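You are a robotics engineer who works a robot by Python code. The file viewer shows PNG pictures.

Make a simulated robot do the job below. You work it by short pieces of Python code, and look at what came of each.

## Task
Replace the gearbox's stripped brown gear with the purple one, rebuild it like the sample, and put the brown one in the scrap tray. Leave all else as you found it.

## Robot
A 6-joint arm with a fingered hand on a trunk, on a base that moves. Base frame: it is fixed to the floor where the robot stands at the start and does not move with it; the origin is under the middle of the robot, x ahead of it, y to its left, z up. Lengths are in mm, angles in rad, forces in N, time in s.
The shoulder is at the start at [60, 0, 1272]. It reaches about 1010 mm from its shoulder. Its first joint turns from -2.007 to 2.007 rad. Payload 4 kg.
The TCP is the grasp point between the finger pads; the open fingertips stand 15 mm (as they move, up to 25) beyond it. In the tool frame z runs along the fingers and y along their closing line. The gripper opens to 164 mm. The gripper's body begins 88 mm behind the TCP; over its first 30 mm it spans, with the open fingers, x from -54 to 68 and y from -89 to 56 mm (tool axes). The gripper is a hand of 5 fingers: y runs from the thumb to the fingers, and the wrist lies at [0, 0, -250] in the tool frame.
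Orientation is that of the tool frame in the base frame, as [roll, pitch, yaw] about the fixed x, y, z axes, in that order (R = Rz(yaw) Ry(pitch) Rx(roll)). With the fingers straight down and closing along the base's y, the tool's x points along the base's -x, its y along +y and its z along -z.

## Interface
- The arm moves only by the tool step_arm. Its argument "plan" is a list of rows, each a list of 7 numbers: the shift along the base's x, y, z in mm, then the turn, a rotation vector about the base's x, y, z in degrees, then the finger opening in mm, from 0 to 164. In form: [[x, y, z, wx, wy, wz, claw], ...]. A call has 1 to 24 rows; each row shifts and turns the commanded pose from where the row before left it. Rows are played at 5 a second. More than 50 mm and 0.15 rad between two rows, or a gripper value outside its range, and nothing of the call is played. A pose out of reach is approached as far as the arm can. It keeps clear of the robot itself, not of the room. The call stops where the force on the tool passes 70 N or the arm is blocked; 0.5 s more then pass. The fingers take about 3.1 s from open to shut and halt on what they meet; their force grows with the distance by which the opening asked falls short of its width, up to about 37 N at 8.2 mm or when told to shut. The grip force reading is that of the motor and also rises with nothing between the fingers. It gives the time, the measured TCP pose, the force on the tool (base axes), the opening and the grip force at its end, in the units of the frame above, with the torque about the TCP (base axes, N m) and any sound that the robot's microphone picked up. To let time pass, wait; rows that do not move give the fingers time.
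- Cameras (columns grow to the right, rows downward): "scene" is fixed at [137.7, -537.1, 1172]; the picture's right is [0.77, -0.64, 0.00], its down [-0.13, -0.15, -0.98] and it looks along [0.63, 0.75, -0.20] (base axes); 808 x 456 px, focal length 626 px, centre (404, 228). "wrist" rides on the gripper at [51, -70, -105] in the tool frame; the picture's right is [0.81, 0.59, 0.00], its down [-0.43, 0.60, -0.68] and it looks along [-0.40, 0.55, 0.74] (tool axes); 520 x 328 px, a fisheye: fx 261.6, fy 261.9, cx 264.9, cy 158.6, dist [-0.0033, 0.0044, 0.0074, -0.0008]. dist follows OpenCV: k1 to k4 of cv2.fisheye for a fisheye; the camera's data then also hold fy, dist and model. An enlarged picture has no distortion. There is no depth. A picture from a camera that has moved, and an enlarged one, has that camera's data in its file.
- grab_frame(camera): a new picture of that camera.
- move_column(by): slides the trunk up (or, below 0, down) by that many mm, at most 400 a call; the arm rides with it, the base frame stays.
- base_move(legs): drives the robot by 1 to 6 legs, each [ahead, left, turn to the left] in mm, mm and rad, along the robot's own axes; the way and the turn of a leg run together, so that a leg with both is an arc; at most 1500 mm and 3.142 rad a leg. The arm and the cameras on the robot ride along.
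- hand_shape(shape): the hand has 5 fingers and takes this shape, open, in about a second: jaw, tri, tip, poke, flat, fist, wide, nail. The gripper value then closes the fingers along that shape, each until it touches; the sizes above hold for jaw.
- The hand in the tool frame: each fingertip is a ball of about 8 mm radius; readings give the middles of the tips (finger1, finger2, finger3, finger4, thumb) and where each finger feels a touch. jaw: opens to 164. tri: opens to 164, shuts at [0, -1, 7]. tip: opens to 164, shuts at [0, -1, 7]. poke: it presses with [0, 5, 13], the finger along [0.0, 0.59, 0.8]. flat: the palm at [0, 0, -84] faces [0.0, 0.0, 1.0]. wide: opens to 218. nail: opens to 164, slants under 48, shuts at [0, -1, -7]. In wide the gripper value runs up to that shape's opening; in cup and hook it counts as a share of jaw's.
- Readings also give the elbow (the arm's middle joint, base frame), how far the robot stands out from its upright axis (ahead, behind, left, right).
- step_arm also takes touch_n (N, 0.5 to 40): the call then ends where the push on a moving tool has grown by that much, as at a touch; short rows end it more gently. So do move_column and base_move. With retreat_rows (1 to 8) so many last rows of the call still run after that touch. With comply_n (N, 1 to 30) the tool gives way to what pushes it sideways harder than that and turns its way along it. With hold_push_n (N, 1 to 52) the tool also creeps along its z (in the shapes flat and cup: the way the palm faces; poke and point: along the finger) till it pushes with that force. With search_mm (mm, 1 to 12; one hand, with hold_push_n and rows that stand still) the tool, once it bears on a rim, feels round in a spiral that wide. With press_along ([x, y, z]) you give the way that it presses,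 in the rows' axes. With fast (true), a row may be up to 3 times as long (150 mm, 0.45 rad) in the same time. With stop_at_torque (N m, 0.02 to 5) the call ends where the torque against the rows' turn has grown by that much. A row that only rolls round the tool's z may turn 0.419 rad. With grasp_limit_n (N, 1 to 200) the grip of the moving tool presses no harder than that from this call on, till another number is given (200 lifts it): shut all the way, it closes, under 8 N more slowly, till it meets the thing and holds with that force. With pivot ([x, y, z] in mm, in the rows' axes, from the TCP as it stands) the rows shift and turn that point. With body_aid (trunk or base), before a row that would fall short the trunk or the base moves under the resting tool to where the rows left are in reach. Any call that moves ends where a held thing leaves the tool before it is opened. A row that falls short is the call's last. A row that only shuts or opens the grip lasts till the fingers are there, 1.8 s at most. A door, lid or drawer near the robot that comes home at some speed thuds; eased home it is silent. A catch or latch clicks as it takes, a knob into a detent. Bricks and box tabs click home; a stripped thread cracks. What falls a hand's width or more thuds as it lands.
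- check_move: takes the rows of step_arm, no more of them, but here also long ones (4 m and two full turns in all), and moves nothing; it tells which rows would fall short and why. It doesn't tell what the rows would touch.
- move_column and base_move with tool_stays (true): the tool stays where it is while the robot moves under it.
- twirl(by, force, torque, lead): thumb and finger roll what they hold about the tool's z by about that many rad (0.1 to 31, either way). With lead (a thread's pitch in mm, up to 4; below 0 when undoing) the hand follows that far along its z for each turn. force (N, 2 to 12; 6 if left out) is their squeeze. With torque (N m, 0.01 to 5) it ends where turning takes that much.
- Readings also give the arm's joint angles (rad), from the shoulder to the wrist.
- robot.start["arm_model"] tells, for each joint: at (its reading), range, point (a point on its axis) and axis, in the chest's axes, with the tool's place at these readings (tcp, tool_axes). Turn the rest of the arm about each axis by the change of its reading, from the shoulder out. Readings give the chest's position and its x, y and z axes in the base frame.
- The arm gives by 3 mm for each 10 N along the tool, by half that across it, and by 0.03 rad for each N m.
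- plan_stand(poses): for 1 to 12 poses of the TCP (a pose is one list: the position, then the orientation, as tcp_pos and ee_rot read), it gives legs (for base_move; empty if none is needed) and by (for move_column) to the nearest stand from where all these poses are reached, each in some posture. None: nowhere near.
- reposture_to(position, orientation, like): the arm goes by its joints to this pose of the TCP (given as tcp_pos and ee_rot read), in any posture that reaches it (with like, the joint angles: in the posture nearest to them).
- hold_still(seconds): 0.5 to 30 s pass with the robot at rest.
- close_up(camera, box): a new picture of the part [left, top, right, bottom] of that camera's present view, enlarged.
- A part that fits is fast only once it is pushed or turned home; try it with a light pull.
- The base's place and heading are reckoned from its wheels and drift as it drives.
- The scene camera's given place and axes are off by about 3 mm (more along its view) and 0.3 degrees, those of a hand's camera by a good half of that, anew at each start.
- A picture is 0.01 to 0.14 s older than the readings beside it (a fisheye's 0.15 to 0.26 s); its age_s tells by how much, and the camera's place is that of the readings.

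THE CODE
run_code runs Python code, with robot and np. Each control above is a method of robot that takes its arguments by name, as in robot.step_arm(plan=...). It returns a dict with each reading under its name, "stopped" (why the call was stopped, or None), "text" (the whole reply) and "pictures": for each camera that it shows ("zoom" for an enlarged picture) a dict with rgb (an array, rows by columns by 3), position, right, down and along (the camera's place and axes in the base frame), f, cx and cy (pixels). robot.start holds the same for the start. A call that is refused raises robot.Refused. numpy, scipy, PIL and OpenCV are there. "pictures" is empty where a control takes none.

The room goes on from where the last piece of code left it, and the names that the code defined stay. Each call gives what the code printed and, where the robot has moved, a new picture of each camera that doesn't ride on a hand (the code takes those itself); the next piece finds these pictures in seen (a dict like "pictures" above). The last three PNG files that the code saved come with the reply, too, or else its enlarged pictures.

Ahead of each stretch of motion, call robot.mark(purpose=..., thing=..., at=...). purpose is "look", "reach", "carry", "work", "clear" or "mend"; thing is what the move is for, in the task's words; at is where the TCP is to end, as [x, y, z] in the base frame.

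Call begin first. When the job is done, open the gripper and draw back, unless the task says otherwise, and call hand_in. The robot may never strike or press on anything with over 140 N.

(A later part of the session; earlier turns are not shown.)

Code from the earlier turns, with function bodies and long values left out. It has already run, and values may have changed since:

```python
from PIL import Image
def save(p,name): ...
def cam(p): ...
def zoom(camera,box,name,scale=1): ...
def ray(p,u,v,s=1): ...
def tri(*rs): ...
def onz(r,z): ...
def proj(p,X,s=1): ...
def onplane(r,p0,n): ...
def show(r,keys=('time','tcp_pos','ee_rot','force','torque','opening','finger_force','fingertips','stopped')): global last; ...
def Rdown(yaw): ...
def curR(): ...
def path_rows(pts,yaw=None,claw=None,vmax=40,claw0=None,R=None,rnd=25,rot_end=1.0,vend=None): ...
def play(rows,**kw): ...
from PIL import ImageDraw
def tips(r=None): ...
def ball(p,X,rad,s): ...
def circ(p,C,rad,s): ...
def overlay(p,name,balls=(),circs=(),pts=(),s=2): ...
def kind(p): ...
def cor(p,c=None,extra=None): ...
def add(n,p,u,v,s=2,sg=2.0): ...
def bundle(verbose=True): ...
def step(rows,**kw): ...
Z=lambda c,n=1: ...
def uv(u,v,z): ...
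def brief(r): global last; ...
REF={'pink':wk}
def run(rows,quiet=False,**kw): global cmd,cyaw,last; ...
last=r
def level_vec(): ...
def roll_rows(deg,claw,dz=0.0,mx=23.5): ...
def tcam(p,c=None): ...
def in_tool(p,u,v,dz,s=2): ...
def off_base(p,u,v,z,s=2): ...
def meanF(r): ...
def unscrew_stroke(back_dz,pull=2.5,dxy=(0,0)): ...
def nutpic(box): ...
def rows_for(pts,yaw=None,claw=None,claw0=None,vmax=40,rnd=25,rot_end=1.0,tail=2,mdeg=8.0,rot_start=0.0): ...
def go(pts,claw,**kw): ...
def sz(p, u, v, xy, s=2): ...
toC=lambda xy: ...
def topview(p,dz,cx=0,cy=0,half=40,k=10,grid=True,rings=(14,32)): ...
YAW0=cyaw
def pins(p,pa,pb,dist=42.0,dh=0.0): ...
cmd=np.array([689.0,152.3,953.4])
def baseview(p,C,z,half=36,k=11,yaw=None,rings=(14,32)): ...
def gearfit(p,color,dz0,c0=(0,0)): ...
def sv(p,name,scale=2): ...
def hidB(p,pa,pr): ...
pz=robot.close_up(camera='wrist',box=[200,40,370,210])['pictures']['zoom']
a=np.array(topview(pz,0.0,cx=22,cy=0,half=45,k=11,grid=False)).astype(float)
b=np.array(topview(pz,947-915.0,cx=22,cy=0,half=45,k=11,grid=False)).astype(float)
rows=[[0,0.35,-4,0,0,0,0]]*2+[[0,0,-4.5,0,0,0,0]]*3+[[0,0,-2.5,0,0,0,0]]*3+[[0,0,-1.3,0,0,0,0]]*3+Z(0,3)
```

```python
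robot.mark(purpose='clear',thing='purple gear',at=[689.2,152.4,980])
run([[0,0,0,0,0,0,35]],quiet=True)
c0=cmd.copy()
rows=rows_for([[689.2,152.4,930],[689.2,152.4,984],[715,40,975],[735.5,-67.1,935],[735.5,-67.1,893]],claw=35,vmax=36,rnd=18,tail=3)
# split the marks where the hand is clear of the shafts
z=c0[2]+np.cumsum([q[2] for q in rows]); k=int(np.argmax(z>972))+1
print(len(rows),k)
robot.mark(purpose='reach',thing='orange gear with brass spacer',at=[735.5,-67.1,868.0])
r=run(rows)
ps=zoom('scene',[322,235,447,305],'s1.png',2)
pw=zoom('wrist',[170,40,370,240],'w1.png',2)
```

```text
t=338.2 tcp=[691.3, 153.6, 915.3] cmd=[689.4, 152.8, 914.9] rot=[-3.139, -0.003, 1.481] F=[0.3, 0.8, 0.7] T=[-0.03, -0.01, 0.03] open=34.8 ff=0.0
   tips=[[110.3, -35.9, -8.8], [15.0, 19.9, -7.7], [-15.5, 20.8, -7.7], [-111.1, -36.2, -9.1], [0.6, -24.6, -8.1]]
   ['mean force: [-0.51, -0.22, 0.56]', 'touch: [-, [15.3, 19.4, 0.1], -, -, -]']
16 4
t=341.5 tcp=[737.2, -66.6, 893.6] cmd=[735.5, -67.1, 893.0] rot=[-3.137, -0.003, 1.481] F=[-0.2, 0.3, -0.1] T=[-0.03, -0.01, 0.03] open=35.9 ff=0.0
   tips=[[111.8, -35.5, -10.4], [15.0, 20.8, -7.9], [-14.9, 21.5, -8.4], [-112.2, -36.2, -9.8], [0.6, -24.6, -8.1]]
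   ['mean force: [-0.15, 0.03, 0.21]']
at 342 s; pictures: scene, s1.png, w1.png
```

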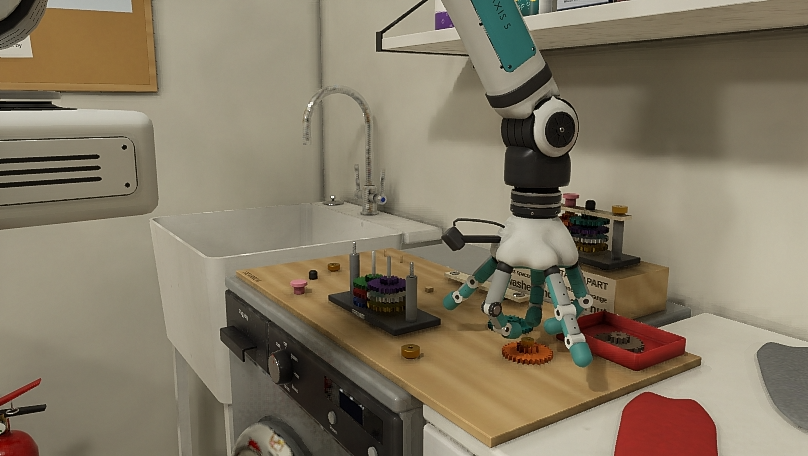

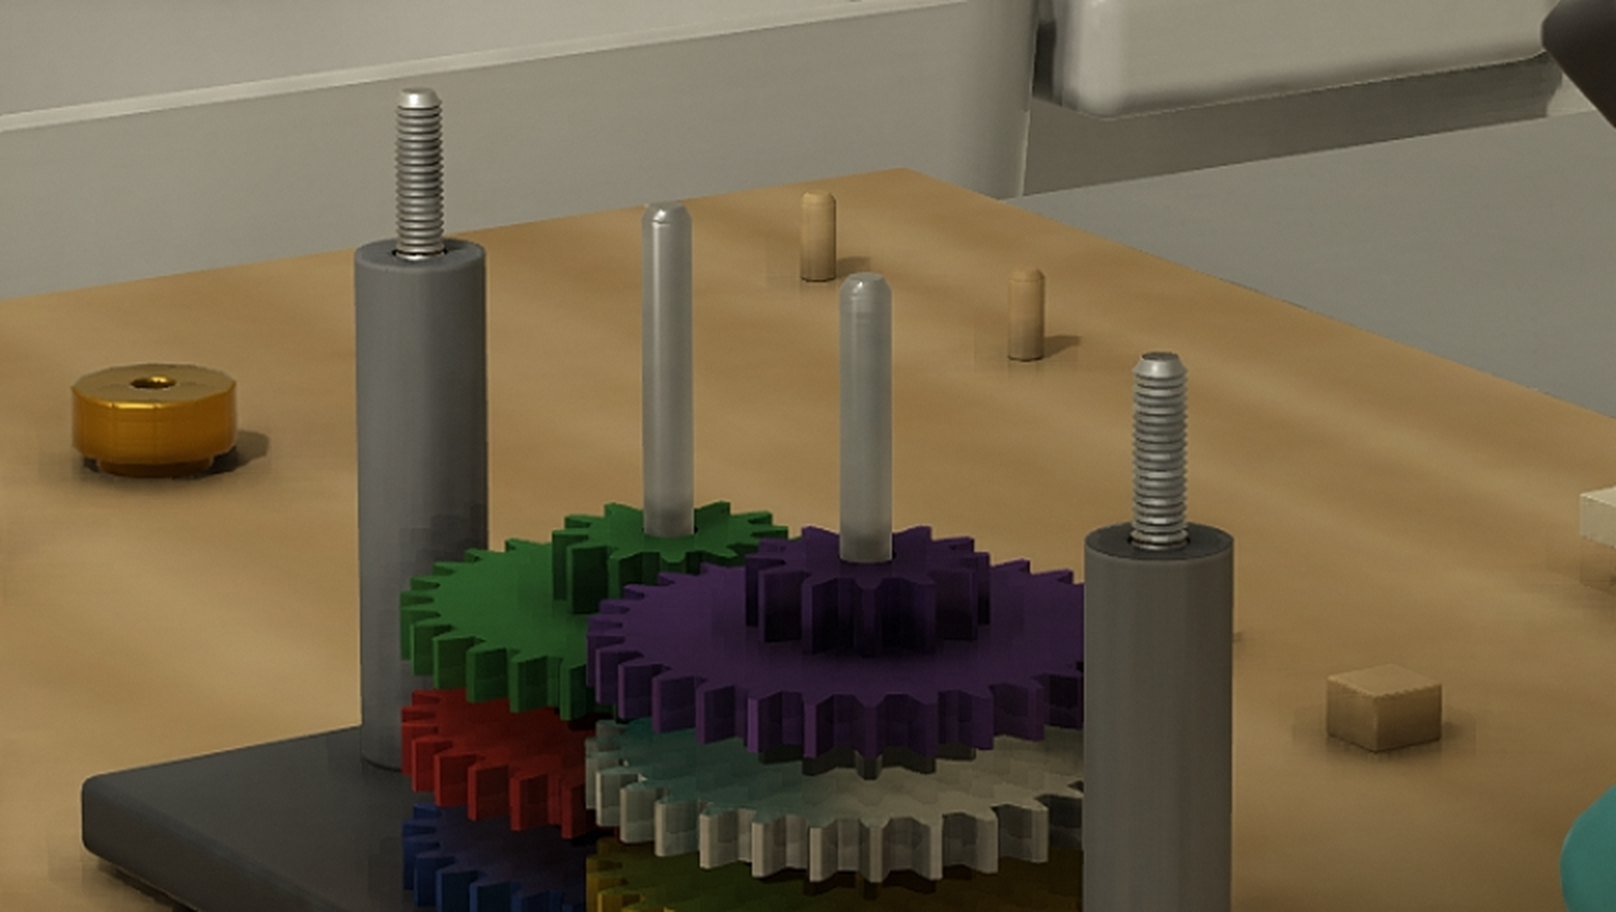

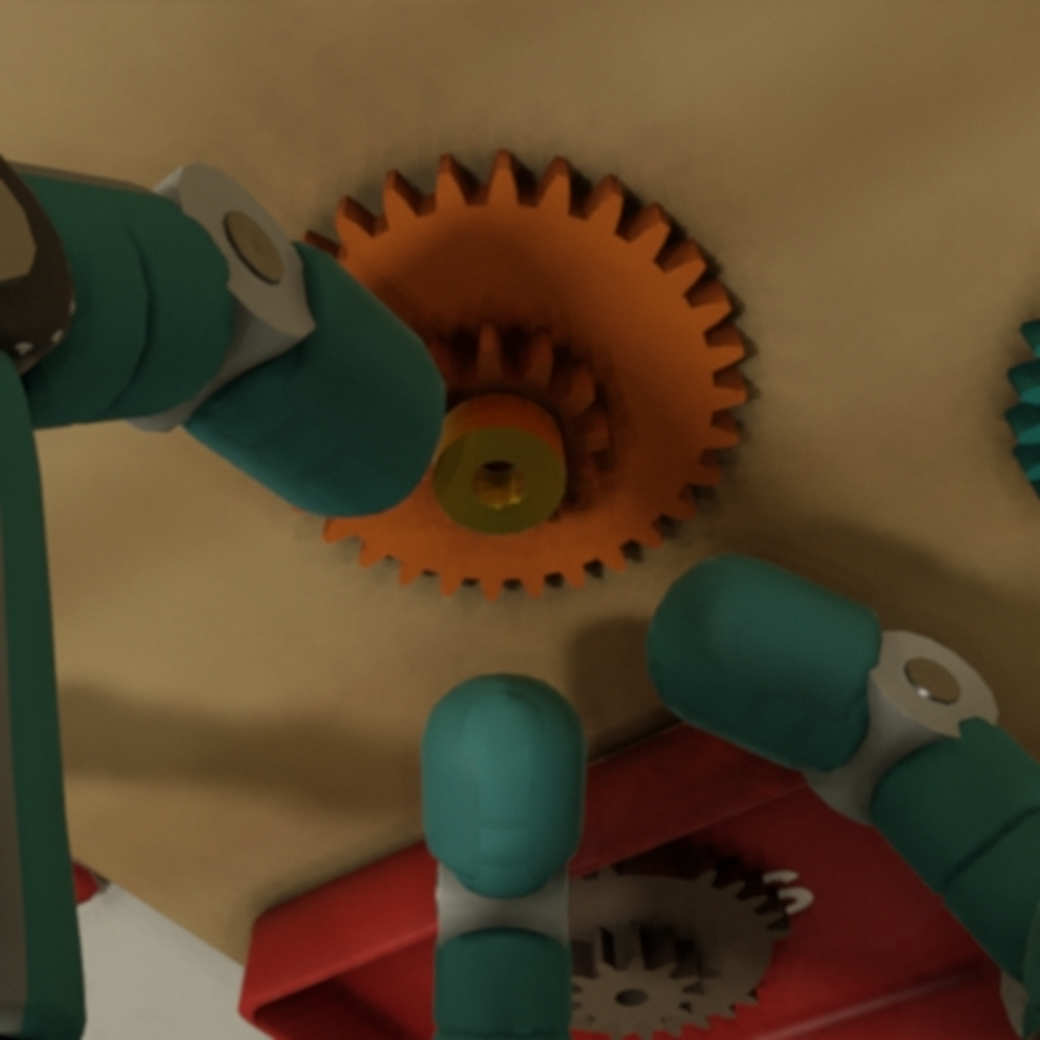

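```python
H=893.0
pz=robot.close_up(camera='wrist',box=[205,50,355,200])['pictures']['zoom']
topview(pz,H-867.3,half=36,k=14,rings=(32,)).save('a.png')
topview(pz,H-882.3,half=18,k=28,rings=(3.25,8)).save('b.png')
topview(pz,H-875.3,half=18,k=28,rings=(3.25,14)).save('c.png')
```

```text
at 342 s; pictures: a.png, b.png, c.png
```

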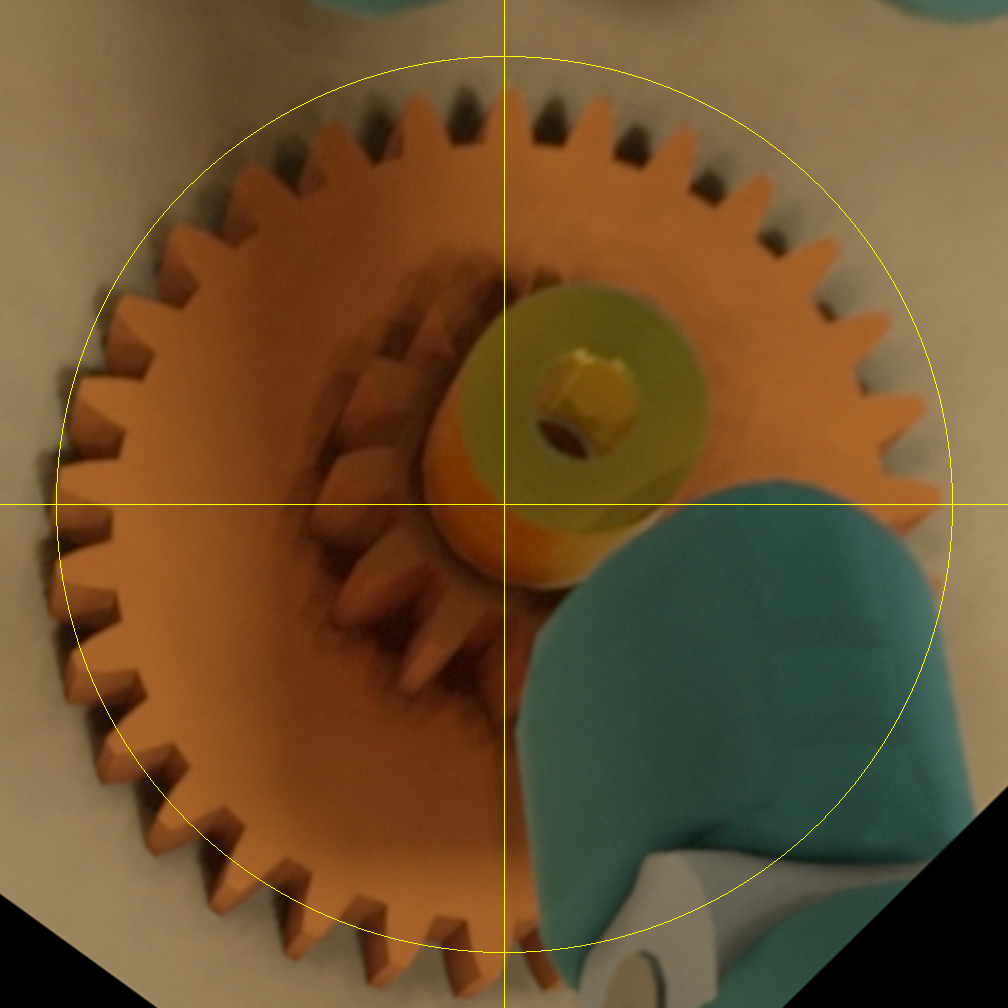

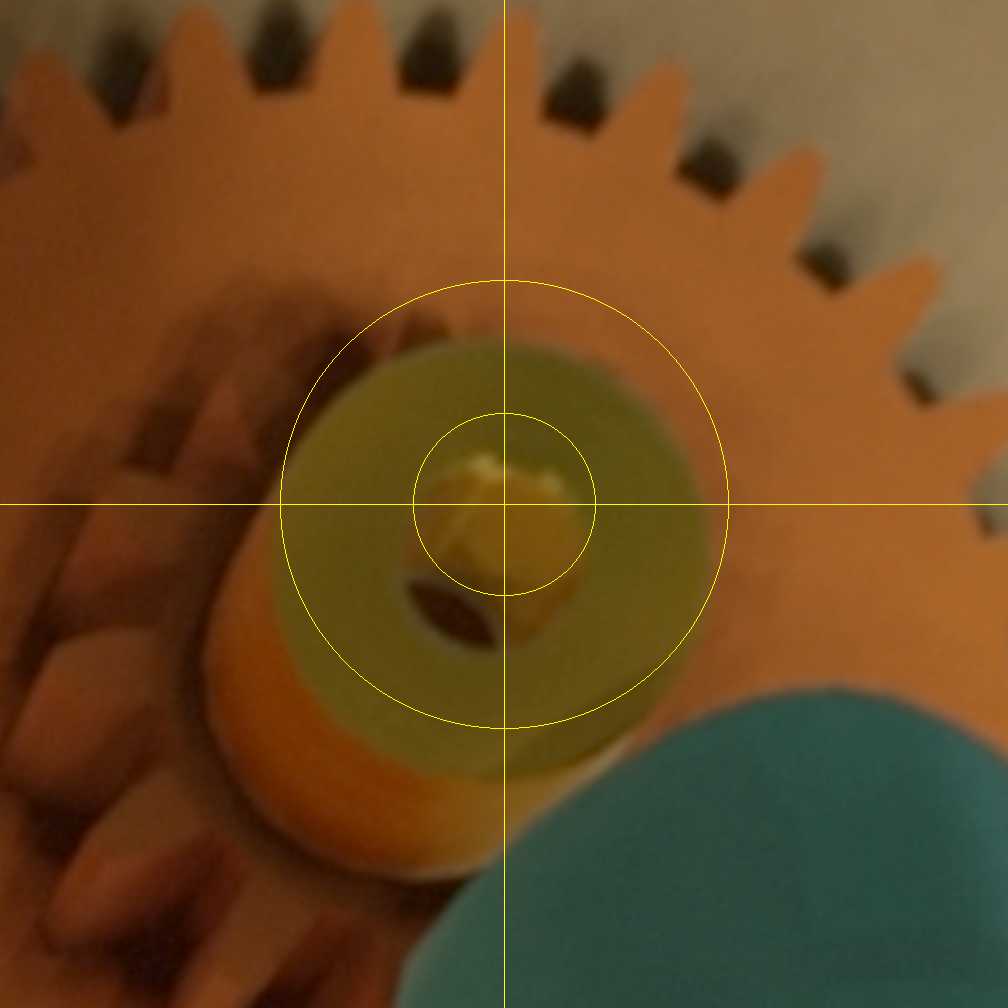

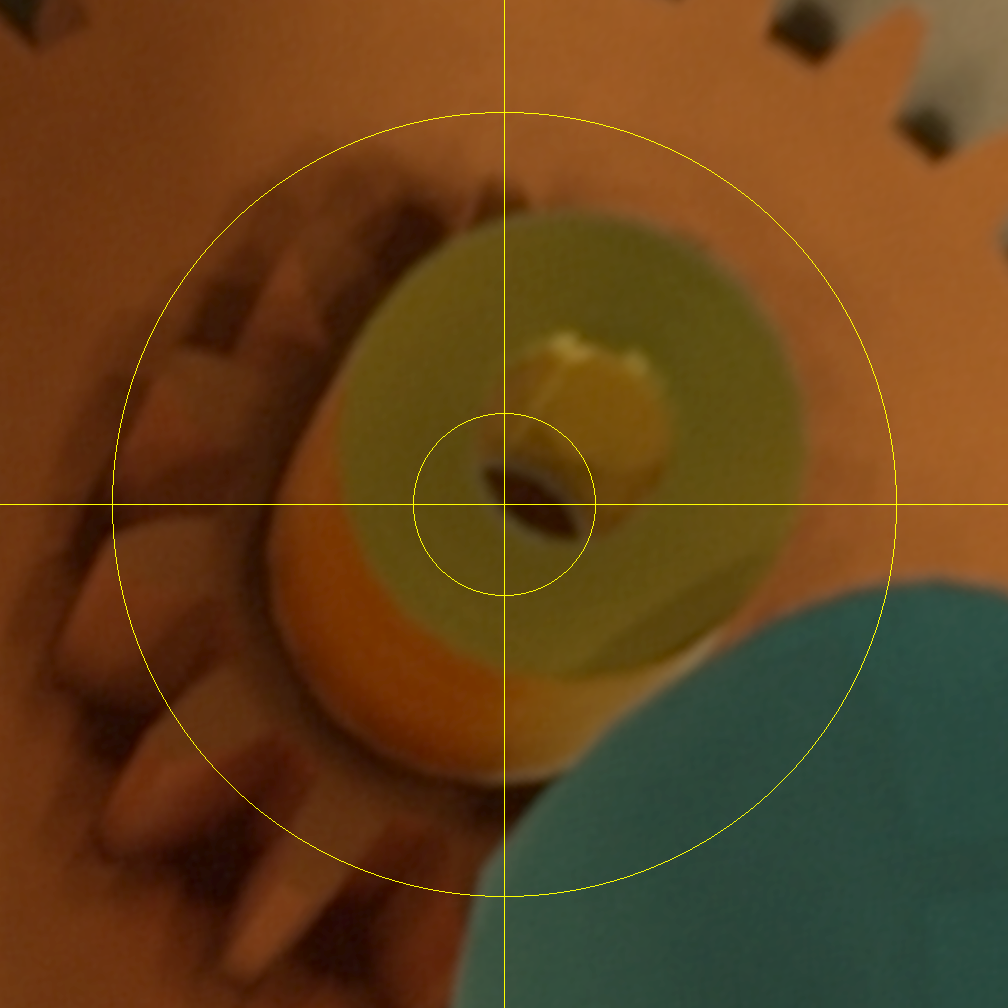

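```python
rows=[[-0.2,0,-6,0,0,-0.5,35]]*2+[[0,0,-4,0,0,0,35]]*2+[[0,0,-1.5,0,0,0,35]]*5
r=run(rows,touch_n=3)
r=run(Z(0,4),grasp_limit_n=5,hold_push_n=3)
pw=zoom('wrist',[170,40,370,240],'w1.png',2)
```

```text
t=344.0 tcp=[736.5, -65.6, 868.7] cmd=[735.1, -67.1, 868.7] rot=[-3.139, -0.001, 1.463] F=[-0.1, -1.1, 2.0] T=[0.0, -0.04, -0.03] open=34.4 ff=0.0
   tips=[[111.8, -35.5, -10.4], [15.3, 20.7, -6.7], [-15.5, 21.2, -6.7], [-112.2, -36.2, -9.8], [0.2, -25.2, -7.4]]
   ['touch: [-, [15.2, 21.4, 1.5], [-14.9, 21.1, 0.7], -, [-0.9, -24.7, 0.5]]', "stopped in row 9: the force on the tool changed by as much as was asked; the commanded pose now lies on the row's line, as far along as the tool got"]
t=346.1 tcp=[736.4, -65.7, 868.5] cmd=[735.1, -67.1, 868.7] rot=[-3.136, 0.0, 1.465] F=[-1.3, 0.1, 3.4] T=[-0.07, 0.12, 0.03] open=18.8 ff=4.9
   tips=[[99.8, -32.4, 0.2], [10.0, 13.8, -8.4], [-8.9, 13.6, -8.0], [-98.1, -32.1, 0.4], [-0.4, -16.7, -8.1]]
   ['mean force: [-0.51, -0.29, 2.63]', 'touch: [[100.0, -31.6, 7.2], [7.3, 7.8, -7.2], [-6.9, 8.6, -6.6], [-99.9, -31.8, 6.3], [0.8, -11.5, -7.2]]']
at 346 s; pictures: scene, w1.png
```

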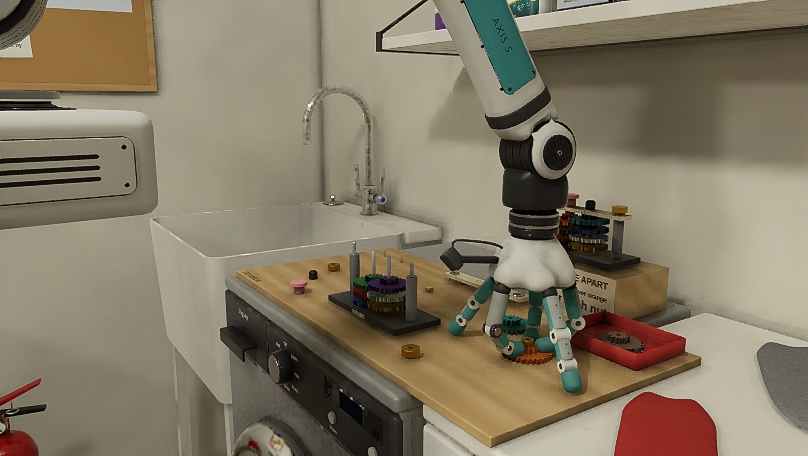

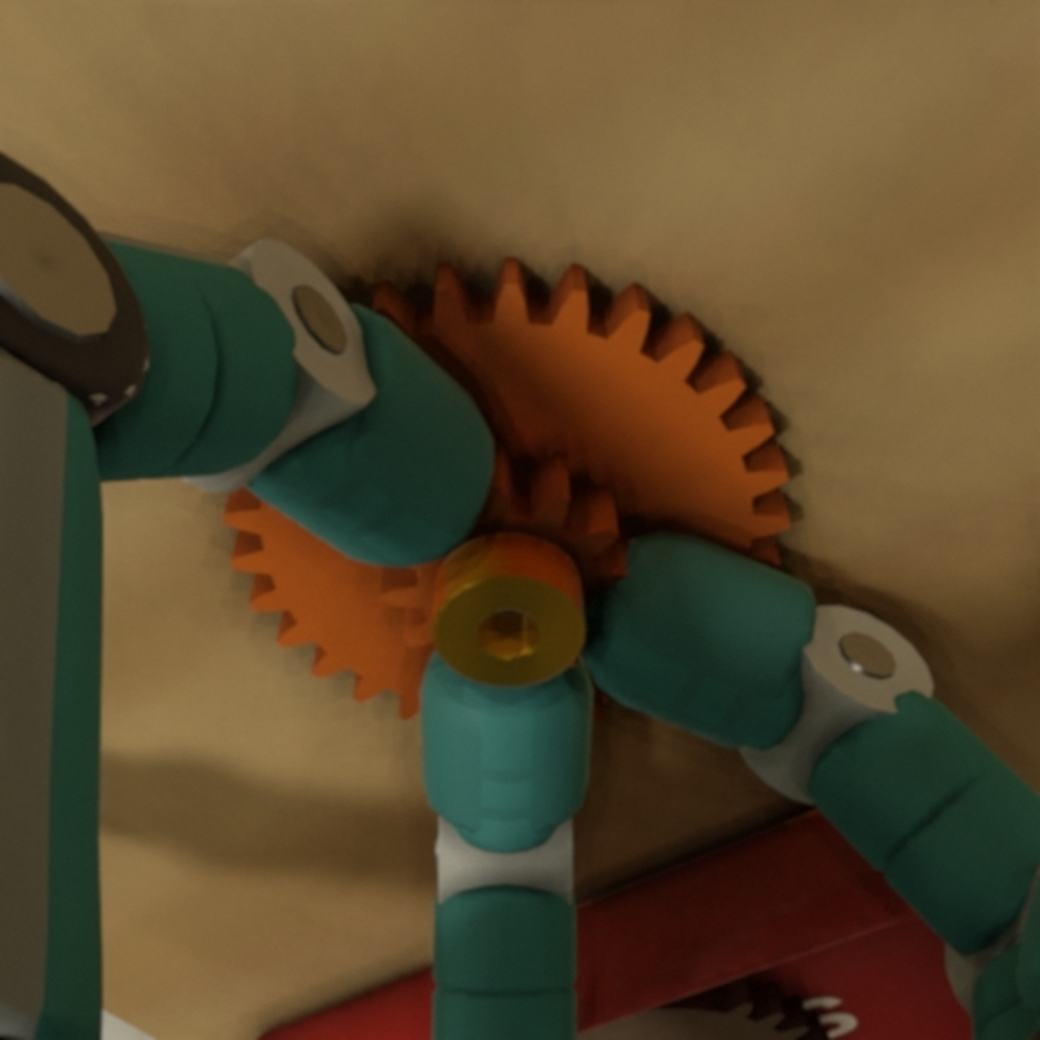

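```python
cmd[2]=867.5
A_XY=np.array([693.6,194.5])
robot.mark(purpose='carry',thing='orange gear with brass spacer',at=[693.6,194.5,921.0])
r=run([[0,0,3,0,0,0,0],[0,0,6,0,0,0,0]]+rows_for([[735.1,-67.1,876.6]],claw=0,tail=0)[:0])
r=go([[735.1,-62,955],[722,20,984],[*A_XY,984],[*A_XY,964.5]],claw=0,yaw=YAW0,vmax=28,rnd=30,tail=3,rot_end=0.7)
ps=zoom('scene',[322,215,447,285],'s1.png',2)
pw=zoom('wrist',[170,40,370,240],'w1.png',2)
sv(REF['orange'],'c.png')
```

```text
t=346.9 tcp=[736.2, -68.4, 875.3] cmd=[735.1, -67.1, 876.5] rot=[-3.135, -0.002, 1.467] F=[0.4, -0.5, -0.1] T=[0.01, -0.01, 0.0] open=18.6 ff=5.1
   tips=[[97.0, -30.7, 1.3], [10.4, 14.2, -6.5], [-10.4, 13.1, -8.4], [-94.1, -30.3, 3.1], [0.7, -16.7, -7.1]]
   ['touch: [-, [7.8, 7.4, -7.4], [-7.2, 7.5, -6.6], -, [0.3, -12.0, -6.8]]']
t=348.4 tcp=[739.6, -63.2, 929.2] cmd=[735.0, -63.2, 928.9] rot=[-3.134, -0.002, 1.466] F=[-0.2, -0.5, -0.7] T=[-0.01, 0.0, 0.07] open=6.7 ff=0.0
   tips=[[112.9, -36.2, -10.5], [7.1, 9.3, -6.2], [-6.5, 9.7, -6.9], [-112.5, -36.0, -10.1], [-0.5, -10.4, -6.5]]
   ['stopped in row 6: the held thing left the tool; the commanded pose is now the measured one']
at 349 s; pictures: scene, s1.png, w1.png, c.png
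```

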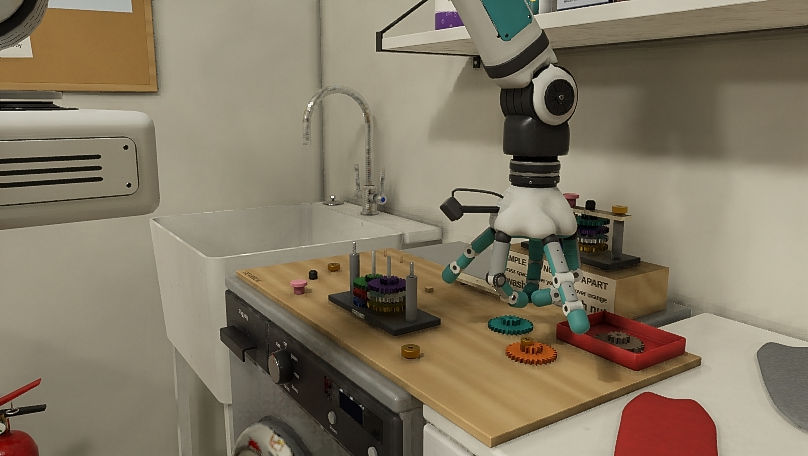

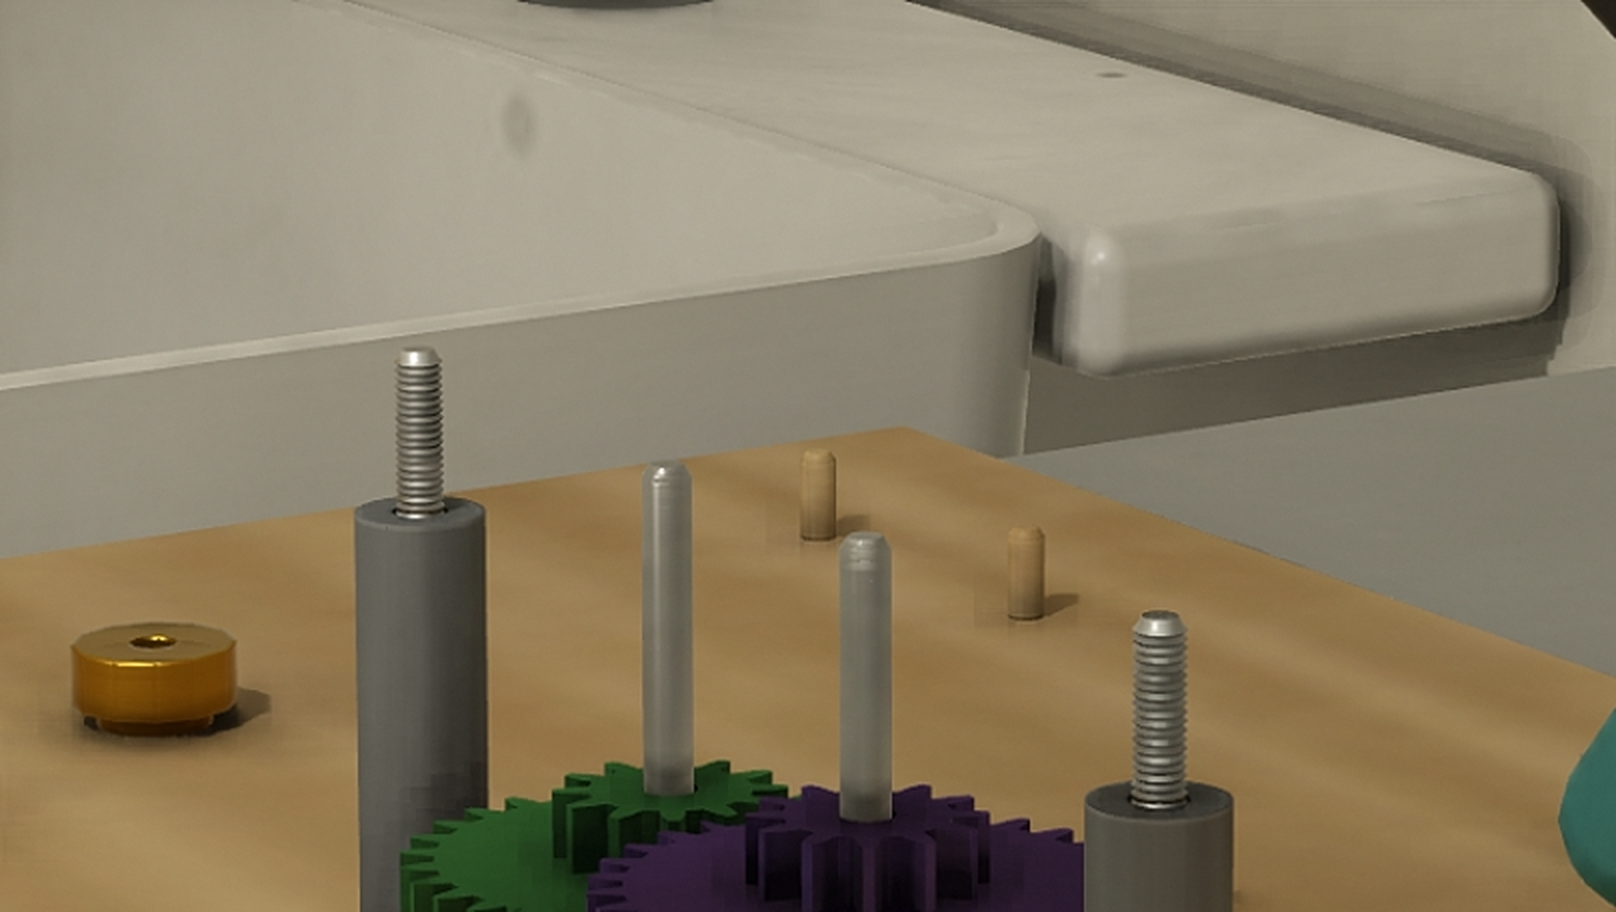

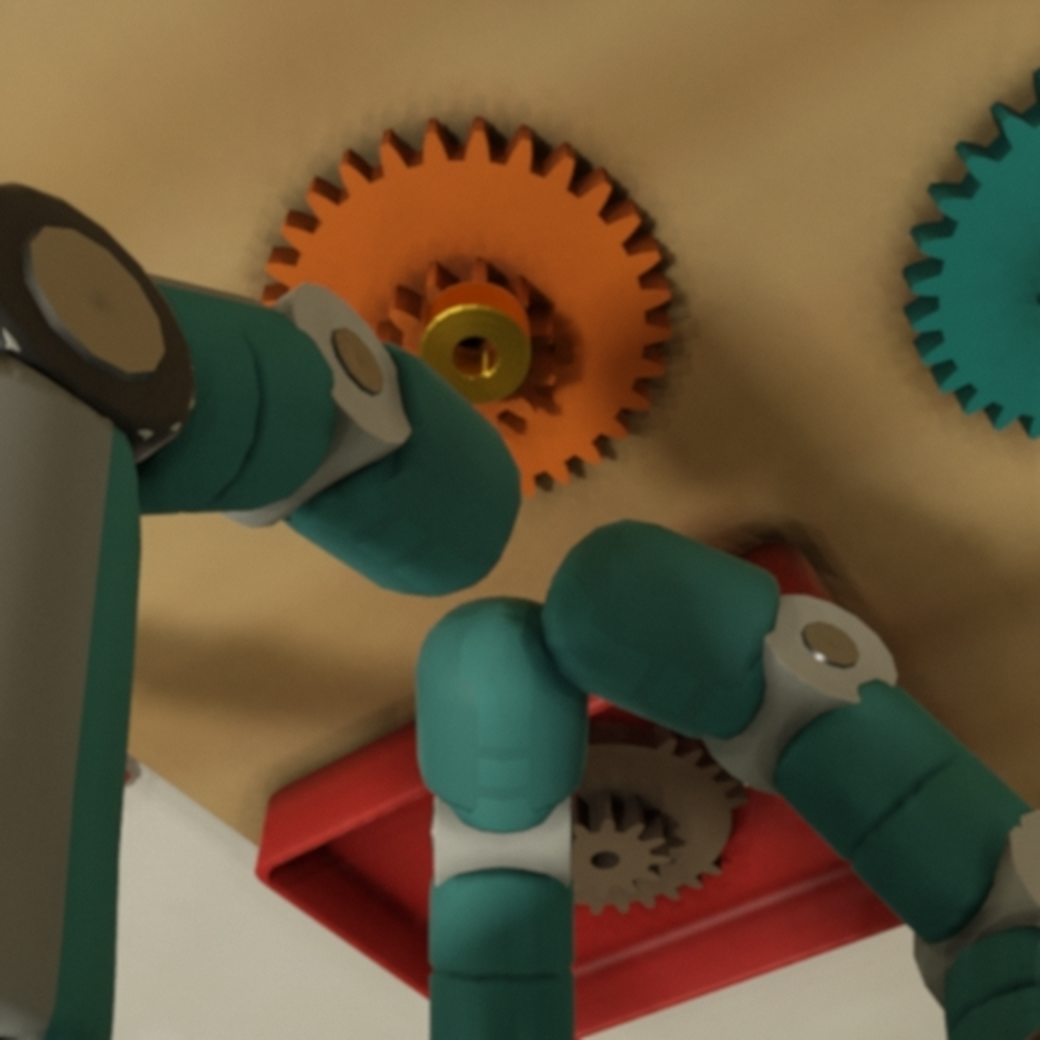

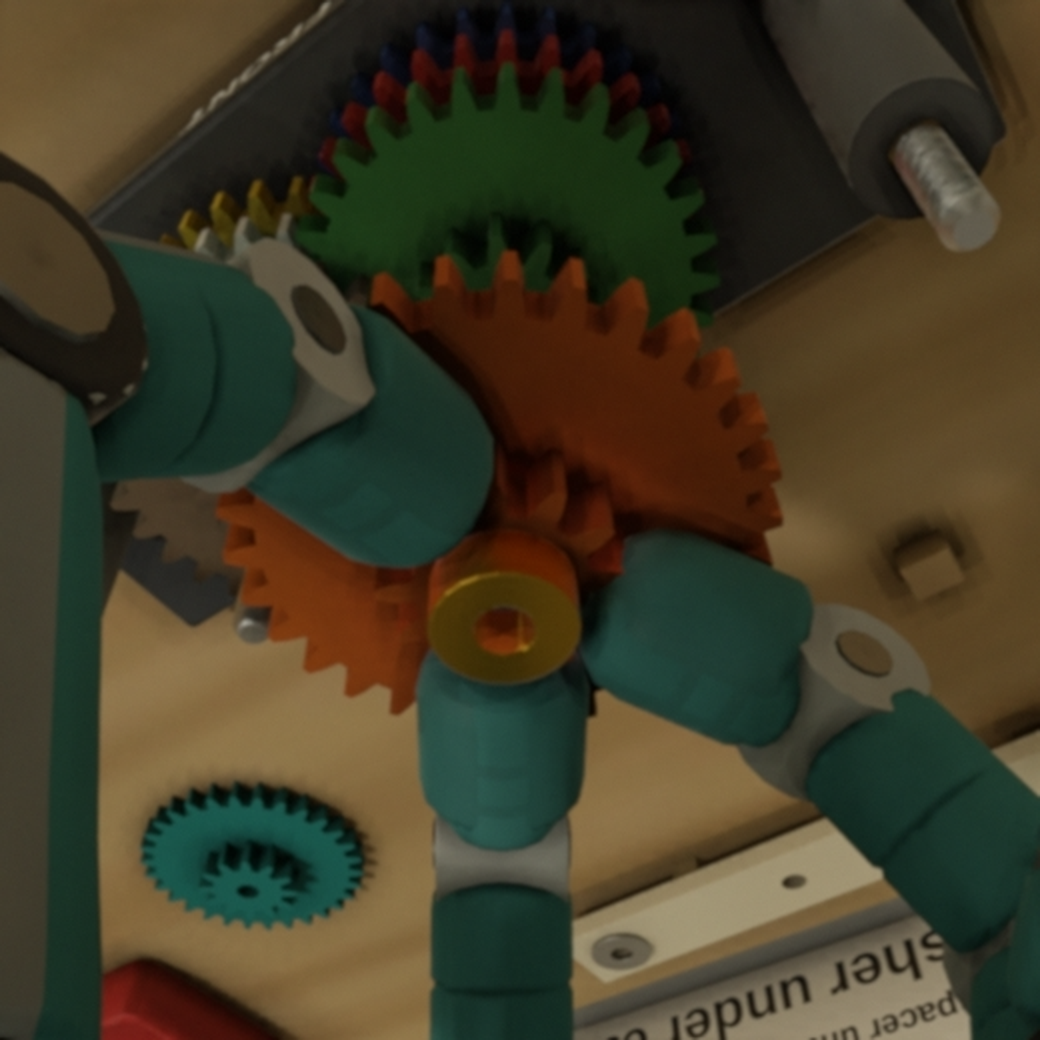

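```python
print(last['text'])
H=929.2
pz=robot.close_up(camera='wrist',box=[205,45,320,160])['pictures']['zoom']
topview(pz,H-867.3,half=42,k=12,rings=(32,)).save('a.png')
topview(pz,H-882.3,half=18,k=28,rings=(3.25,8)).save('b.png')
ps=zoom('scene',[495,325,575,370],'c.png',2)
```

```text
time: 348.4
tcp_pos: [739.6, -63.2, 929.2]
ee_rot: [-3.134, -0.002, 1.466]
force: [-0.2, -0.5, -0.7]
torque: [-0.01, 0.0, 0.07]
opening: 6.7
finger_force: 0.0
shape: nail
fingertips: [[112.9, -36.2, -10.5], [7.1, 9.3, -6.2], [-6.5, 9.7, -6.9], [-112.5, -36.0, -10.1], [-0.5, -10.4, -6.5]]
joint angles: [0.229, 0.815, 0.0, 1.7, 0.007, 0.632, -0.129]
elbow: [476.7, -3.5, 1485.4]
joints allow a turn about the tool's z of: [3.142, -2.793]
trunk travel left (down, up): [-800.0, 190.0]
robot x, y, heading: [136.7, 60.7, 0.004]
stands out: [662.0, 350.0, 316.0, 315.0]
chest position: [142.5, 61.6, 1271.8]
chest axes: [[1.0, -0.0006, -0.0026], [0.0006, 1.0, 0.0001], [0.0026, -0.0001, 1.0]]
stopped in row 6: the held thing left the tool; the commanded pose is now the measured one
at 349 s; pictures: a.png, b.png, c.png
```

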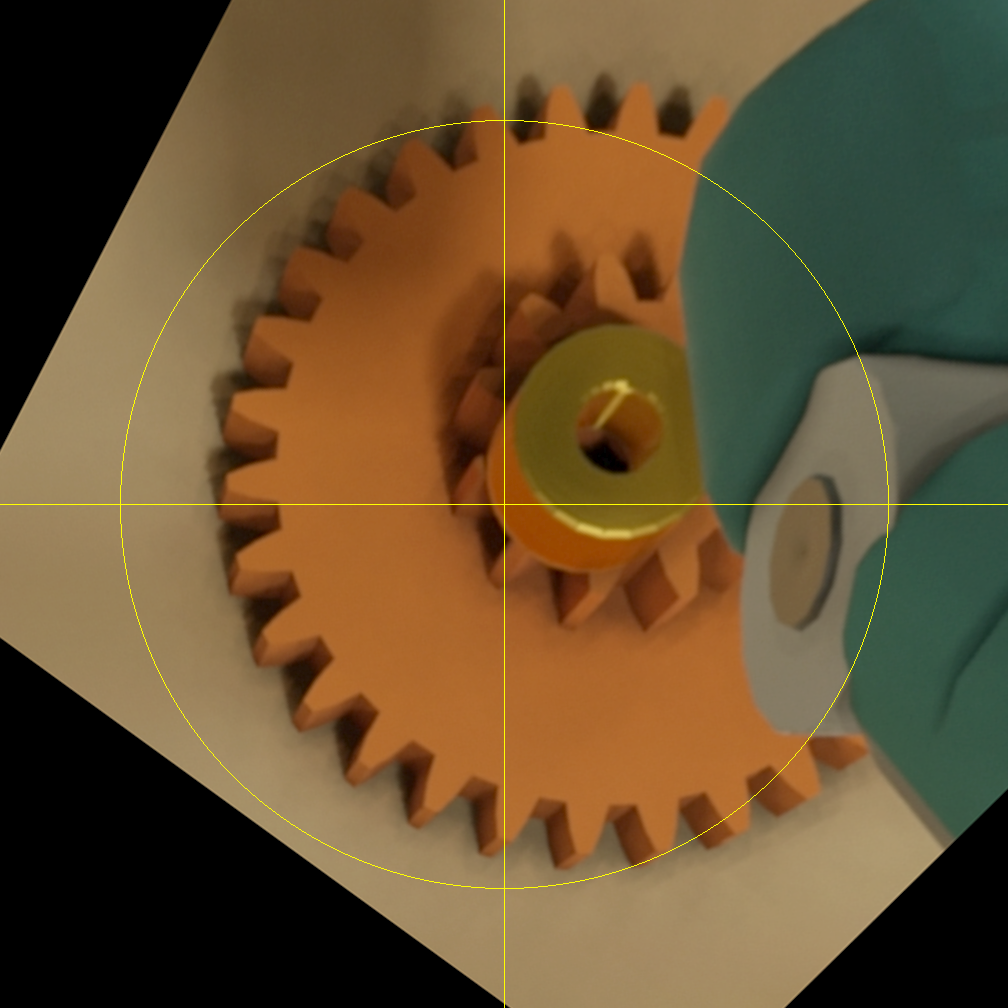

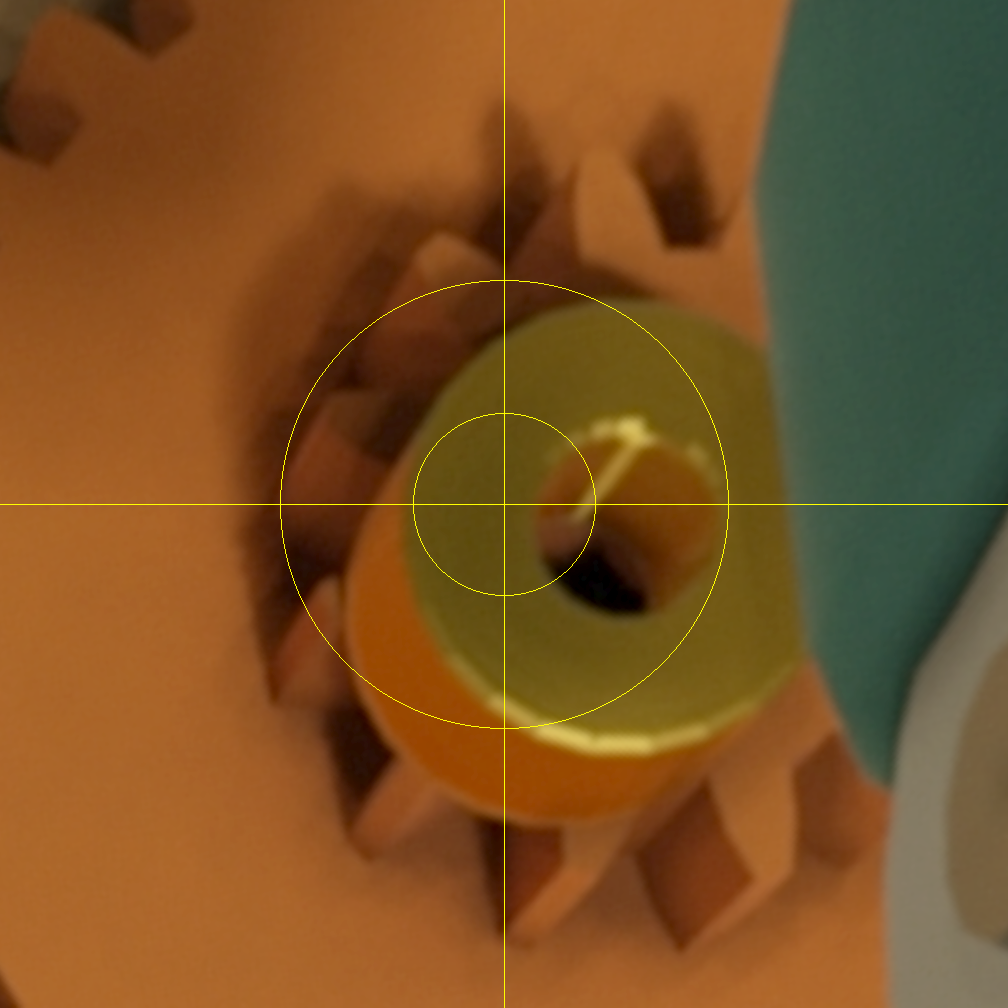

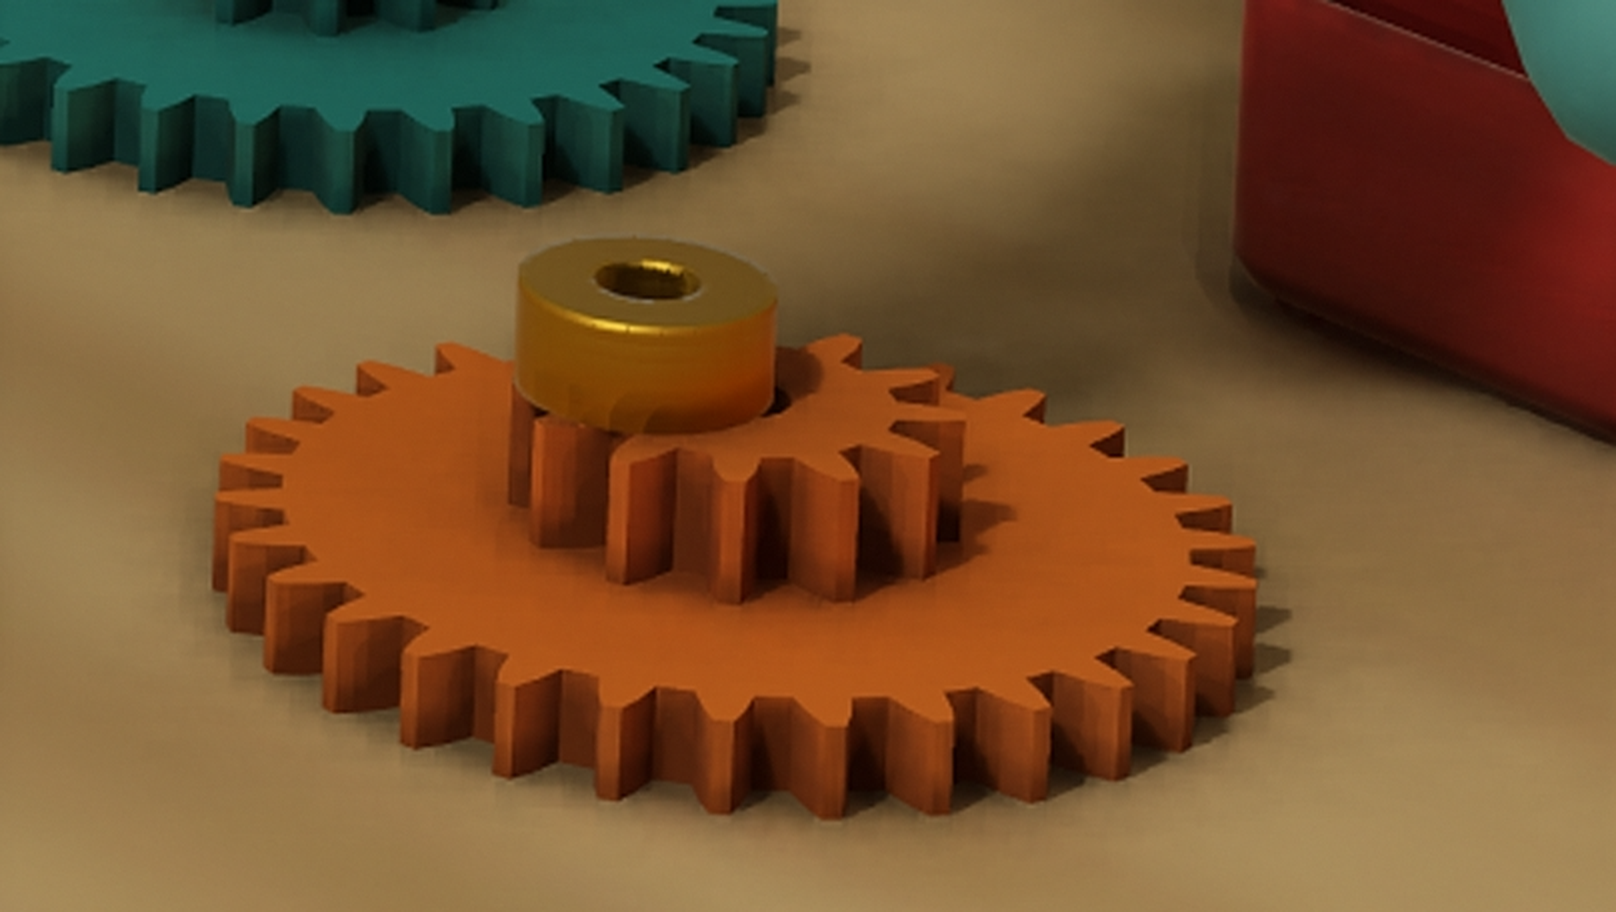

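```python
from scipy.optimize import minimize
from scipy.ndimage import map_coordinates, gaussian_filter
def tproj(p,X):
    q=tcam(p); V_=X-q['position']; a=V_@q['along']
    return q['cx']+q['f']*(V_@q['right'])/a-0.5, q['cy']+q['f']*(V_@q['down'])/a-0.5
def gear_outline(N,m=2.0):
    rp=m*N/2; ro=rp+m; rr=rp-1.25*m; pts=[]
    for k in range(N):
        c=2*np.pi*k/N
        for r_,hw in ((rr,2.0 if N>20 else 1.6),(rp,1.45),(ro,0.62),(ro,-0.62),(rp,-1.45),(rr,-2.0 if N>20 else -1.6)):
            pts.append((r_,c-hw/r_))
    return np.array(pts)
def draw_gear(p,cx,cy,phi,dz,name,extra=(),S=2):
    """phi: angle (deg, tool x->y) of a large tooth that shares its line with a pinion tooth"""
    im=Image.fromarray((255*(p['rgb']/255.)**0.7).astype('u1')).resize((p['rgb'].shape[1]*S,p['rgb'].shape[0]*S),Image.LANCZOS); d=ImageDraw.Draw(im)
    for N,z in ((30,dz),(12,dz-8)):
        o=gear_outline(N); a=o[:,1]+np.radians(phi)
        X=np.column_stack([cx+o[:,0]*np.cos(a),cy+o[:,0]*np.sin(a),np.full(len(a),z)])
        u,v=tproj(p,X); P=list(zip((u+.5)*S,(v+.5)*S)); d.line(P+P[:1],fill=(0,255,255))
    for (x,y,z,r_) in extra:
        a=np.linspace(0,2*np.pi,49); X=np.column_stack([x+r_*np.cos(a),y+r_*np.sin(a),np.full(49,z)])
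        u,v=tproj(p,X); d.line(list(zip((u+.5)*S,(v+.5)*S)),fill=(255,255,255))
    im.save(name)
def fit_gear(p,x0,feat,free_z=True):
    F=gaussian_filter(feat(p['rgb'].astype(float)),0.7)
    o=gear_outline(30); P=np.column_stack([o[:,0]*np.cos(o[:,1]),o[:,0]*np.sin(o[:,1])])
    A_=P; B_=np.roll(P,-1,0); E=[];Nn=[]
    for t in (0.25,0.75):
        E.append(A_+(B_-A_)*t); dd=B_-A_; dd/=np.linalg.norm(dd,axis=1)[:,None]; Nn.append(np.column_stack([dd[:,1],-dd[:,0]]))
    E=np.vstack(E);Nn=np.vstack(Nn)
    def cost(x,w):
        c,s=np.cos(np.radians(x[2])),np.sin(np.radians(x[2])); R=np.array([[c,-s],[s,c]]); val=[]
        for sg in (-w,w):
            Q=(E+sg*Nn)@R.T+x[:2]; u,v=tproj(p,np.column_stack([Q,np.full(len(Q),x[3] if free_z else x0[3])]))
            val.append(map_coordinates(F,[v,u],order=1,mode='nearest'))
        return -np.mean(np.tanh((val[0]-val[1])/40))
    best=None
    for dphi in (-4,0,4):
        x=np.array(x0,float)+[0,0,dphi,0]
        for w in (0.7,0.35):
            res=minimize(cost,x,args=(w,),method='Nelder-Mead',options=dict(initial_simplex=np.vstack([x,x+np.diag([.6,.6,1.5,1.])]),xatol=.01,fatol=1e-5)); x=res.x
        if best is None or res.fun<best[1]: best=(x,res.fun)
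    return best
fo=lambda I:I[...,0]-I[...,2]
x,f=fit_gear(pz,[-8.7,3.2,0,61.9],fo); print(x,f)
x2,f=fit_gear(pz,[-8.7,3.2,0,61.9],fo,False); print(x2,f)
draw_gear(pz,*x[:3],x[3],'a.png',extra=[(-4.4,-0.7,x[3]-15,8),(-4.4,-0.7,x[3]-8,8),(-4.4,-0.7,x[3]-15,3.25)])
```

```text
[-8.40903761  2.12257815 -1.86598067 60.2365298 ] -0.49763981319359246
[-8.85449452  2.84590878 -1.91773812 64.50667932] -0.46786748435673986
at 349 s; pictures: a.png
```

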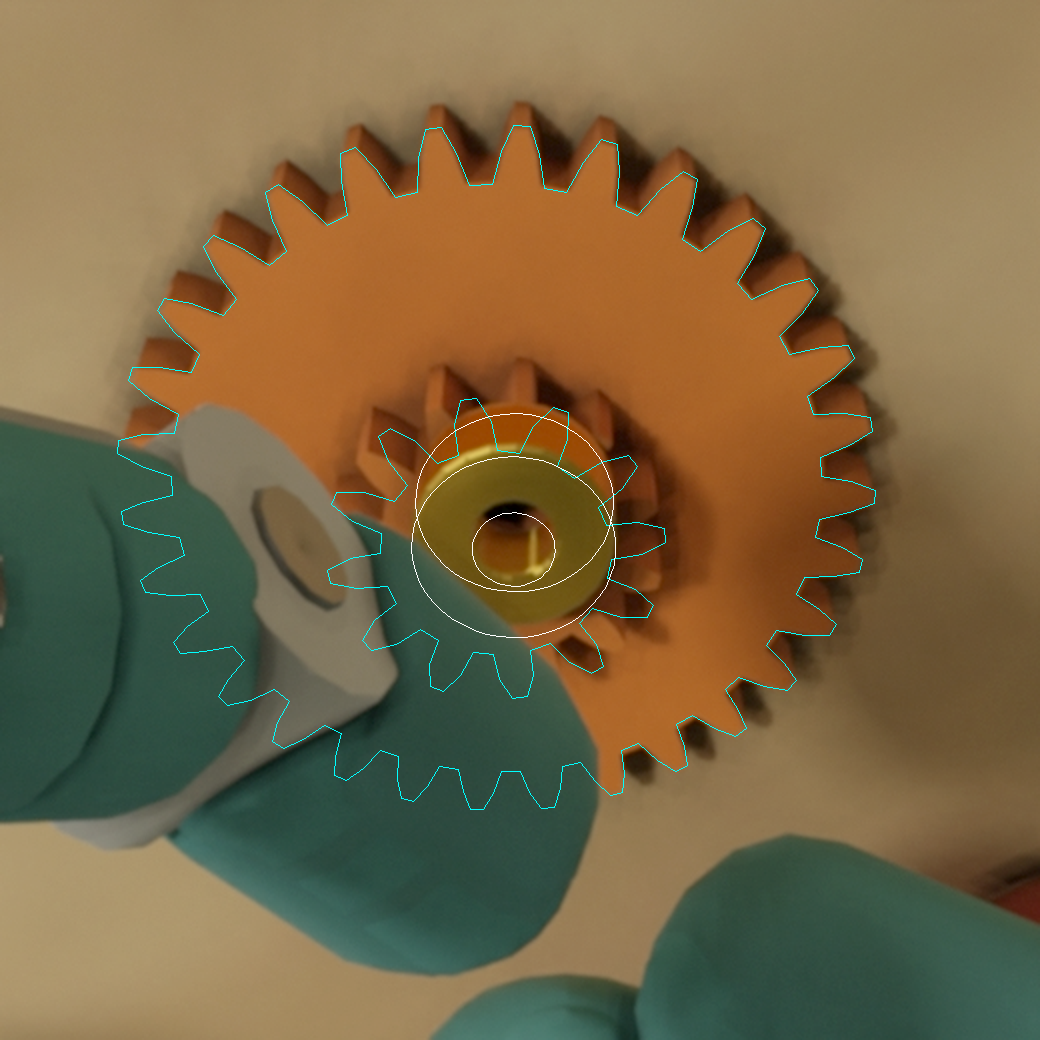

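```python
pt=zoom('scene',[490,290,700,408],'b.png',2)
ims=[]
for k in (-2,-1,1,2):
    draw_gear(pz,x[0],x[1],x[2]+12*k,x[3],'t.png'); ims.append(Image.open('t.png').crop((300,320,720,740)))
W=Image.new('RGB',(840,840))
for i,im in enumerate(ims): W.paste(im,((i%2)*420,(i//2)*420))
W.save('a.png')
```

```text
at 349 s; pictures: b.png, t.png, a.png
```

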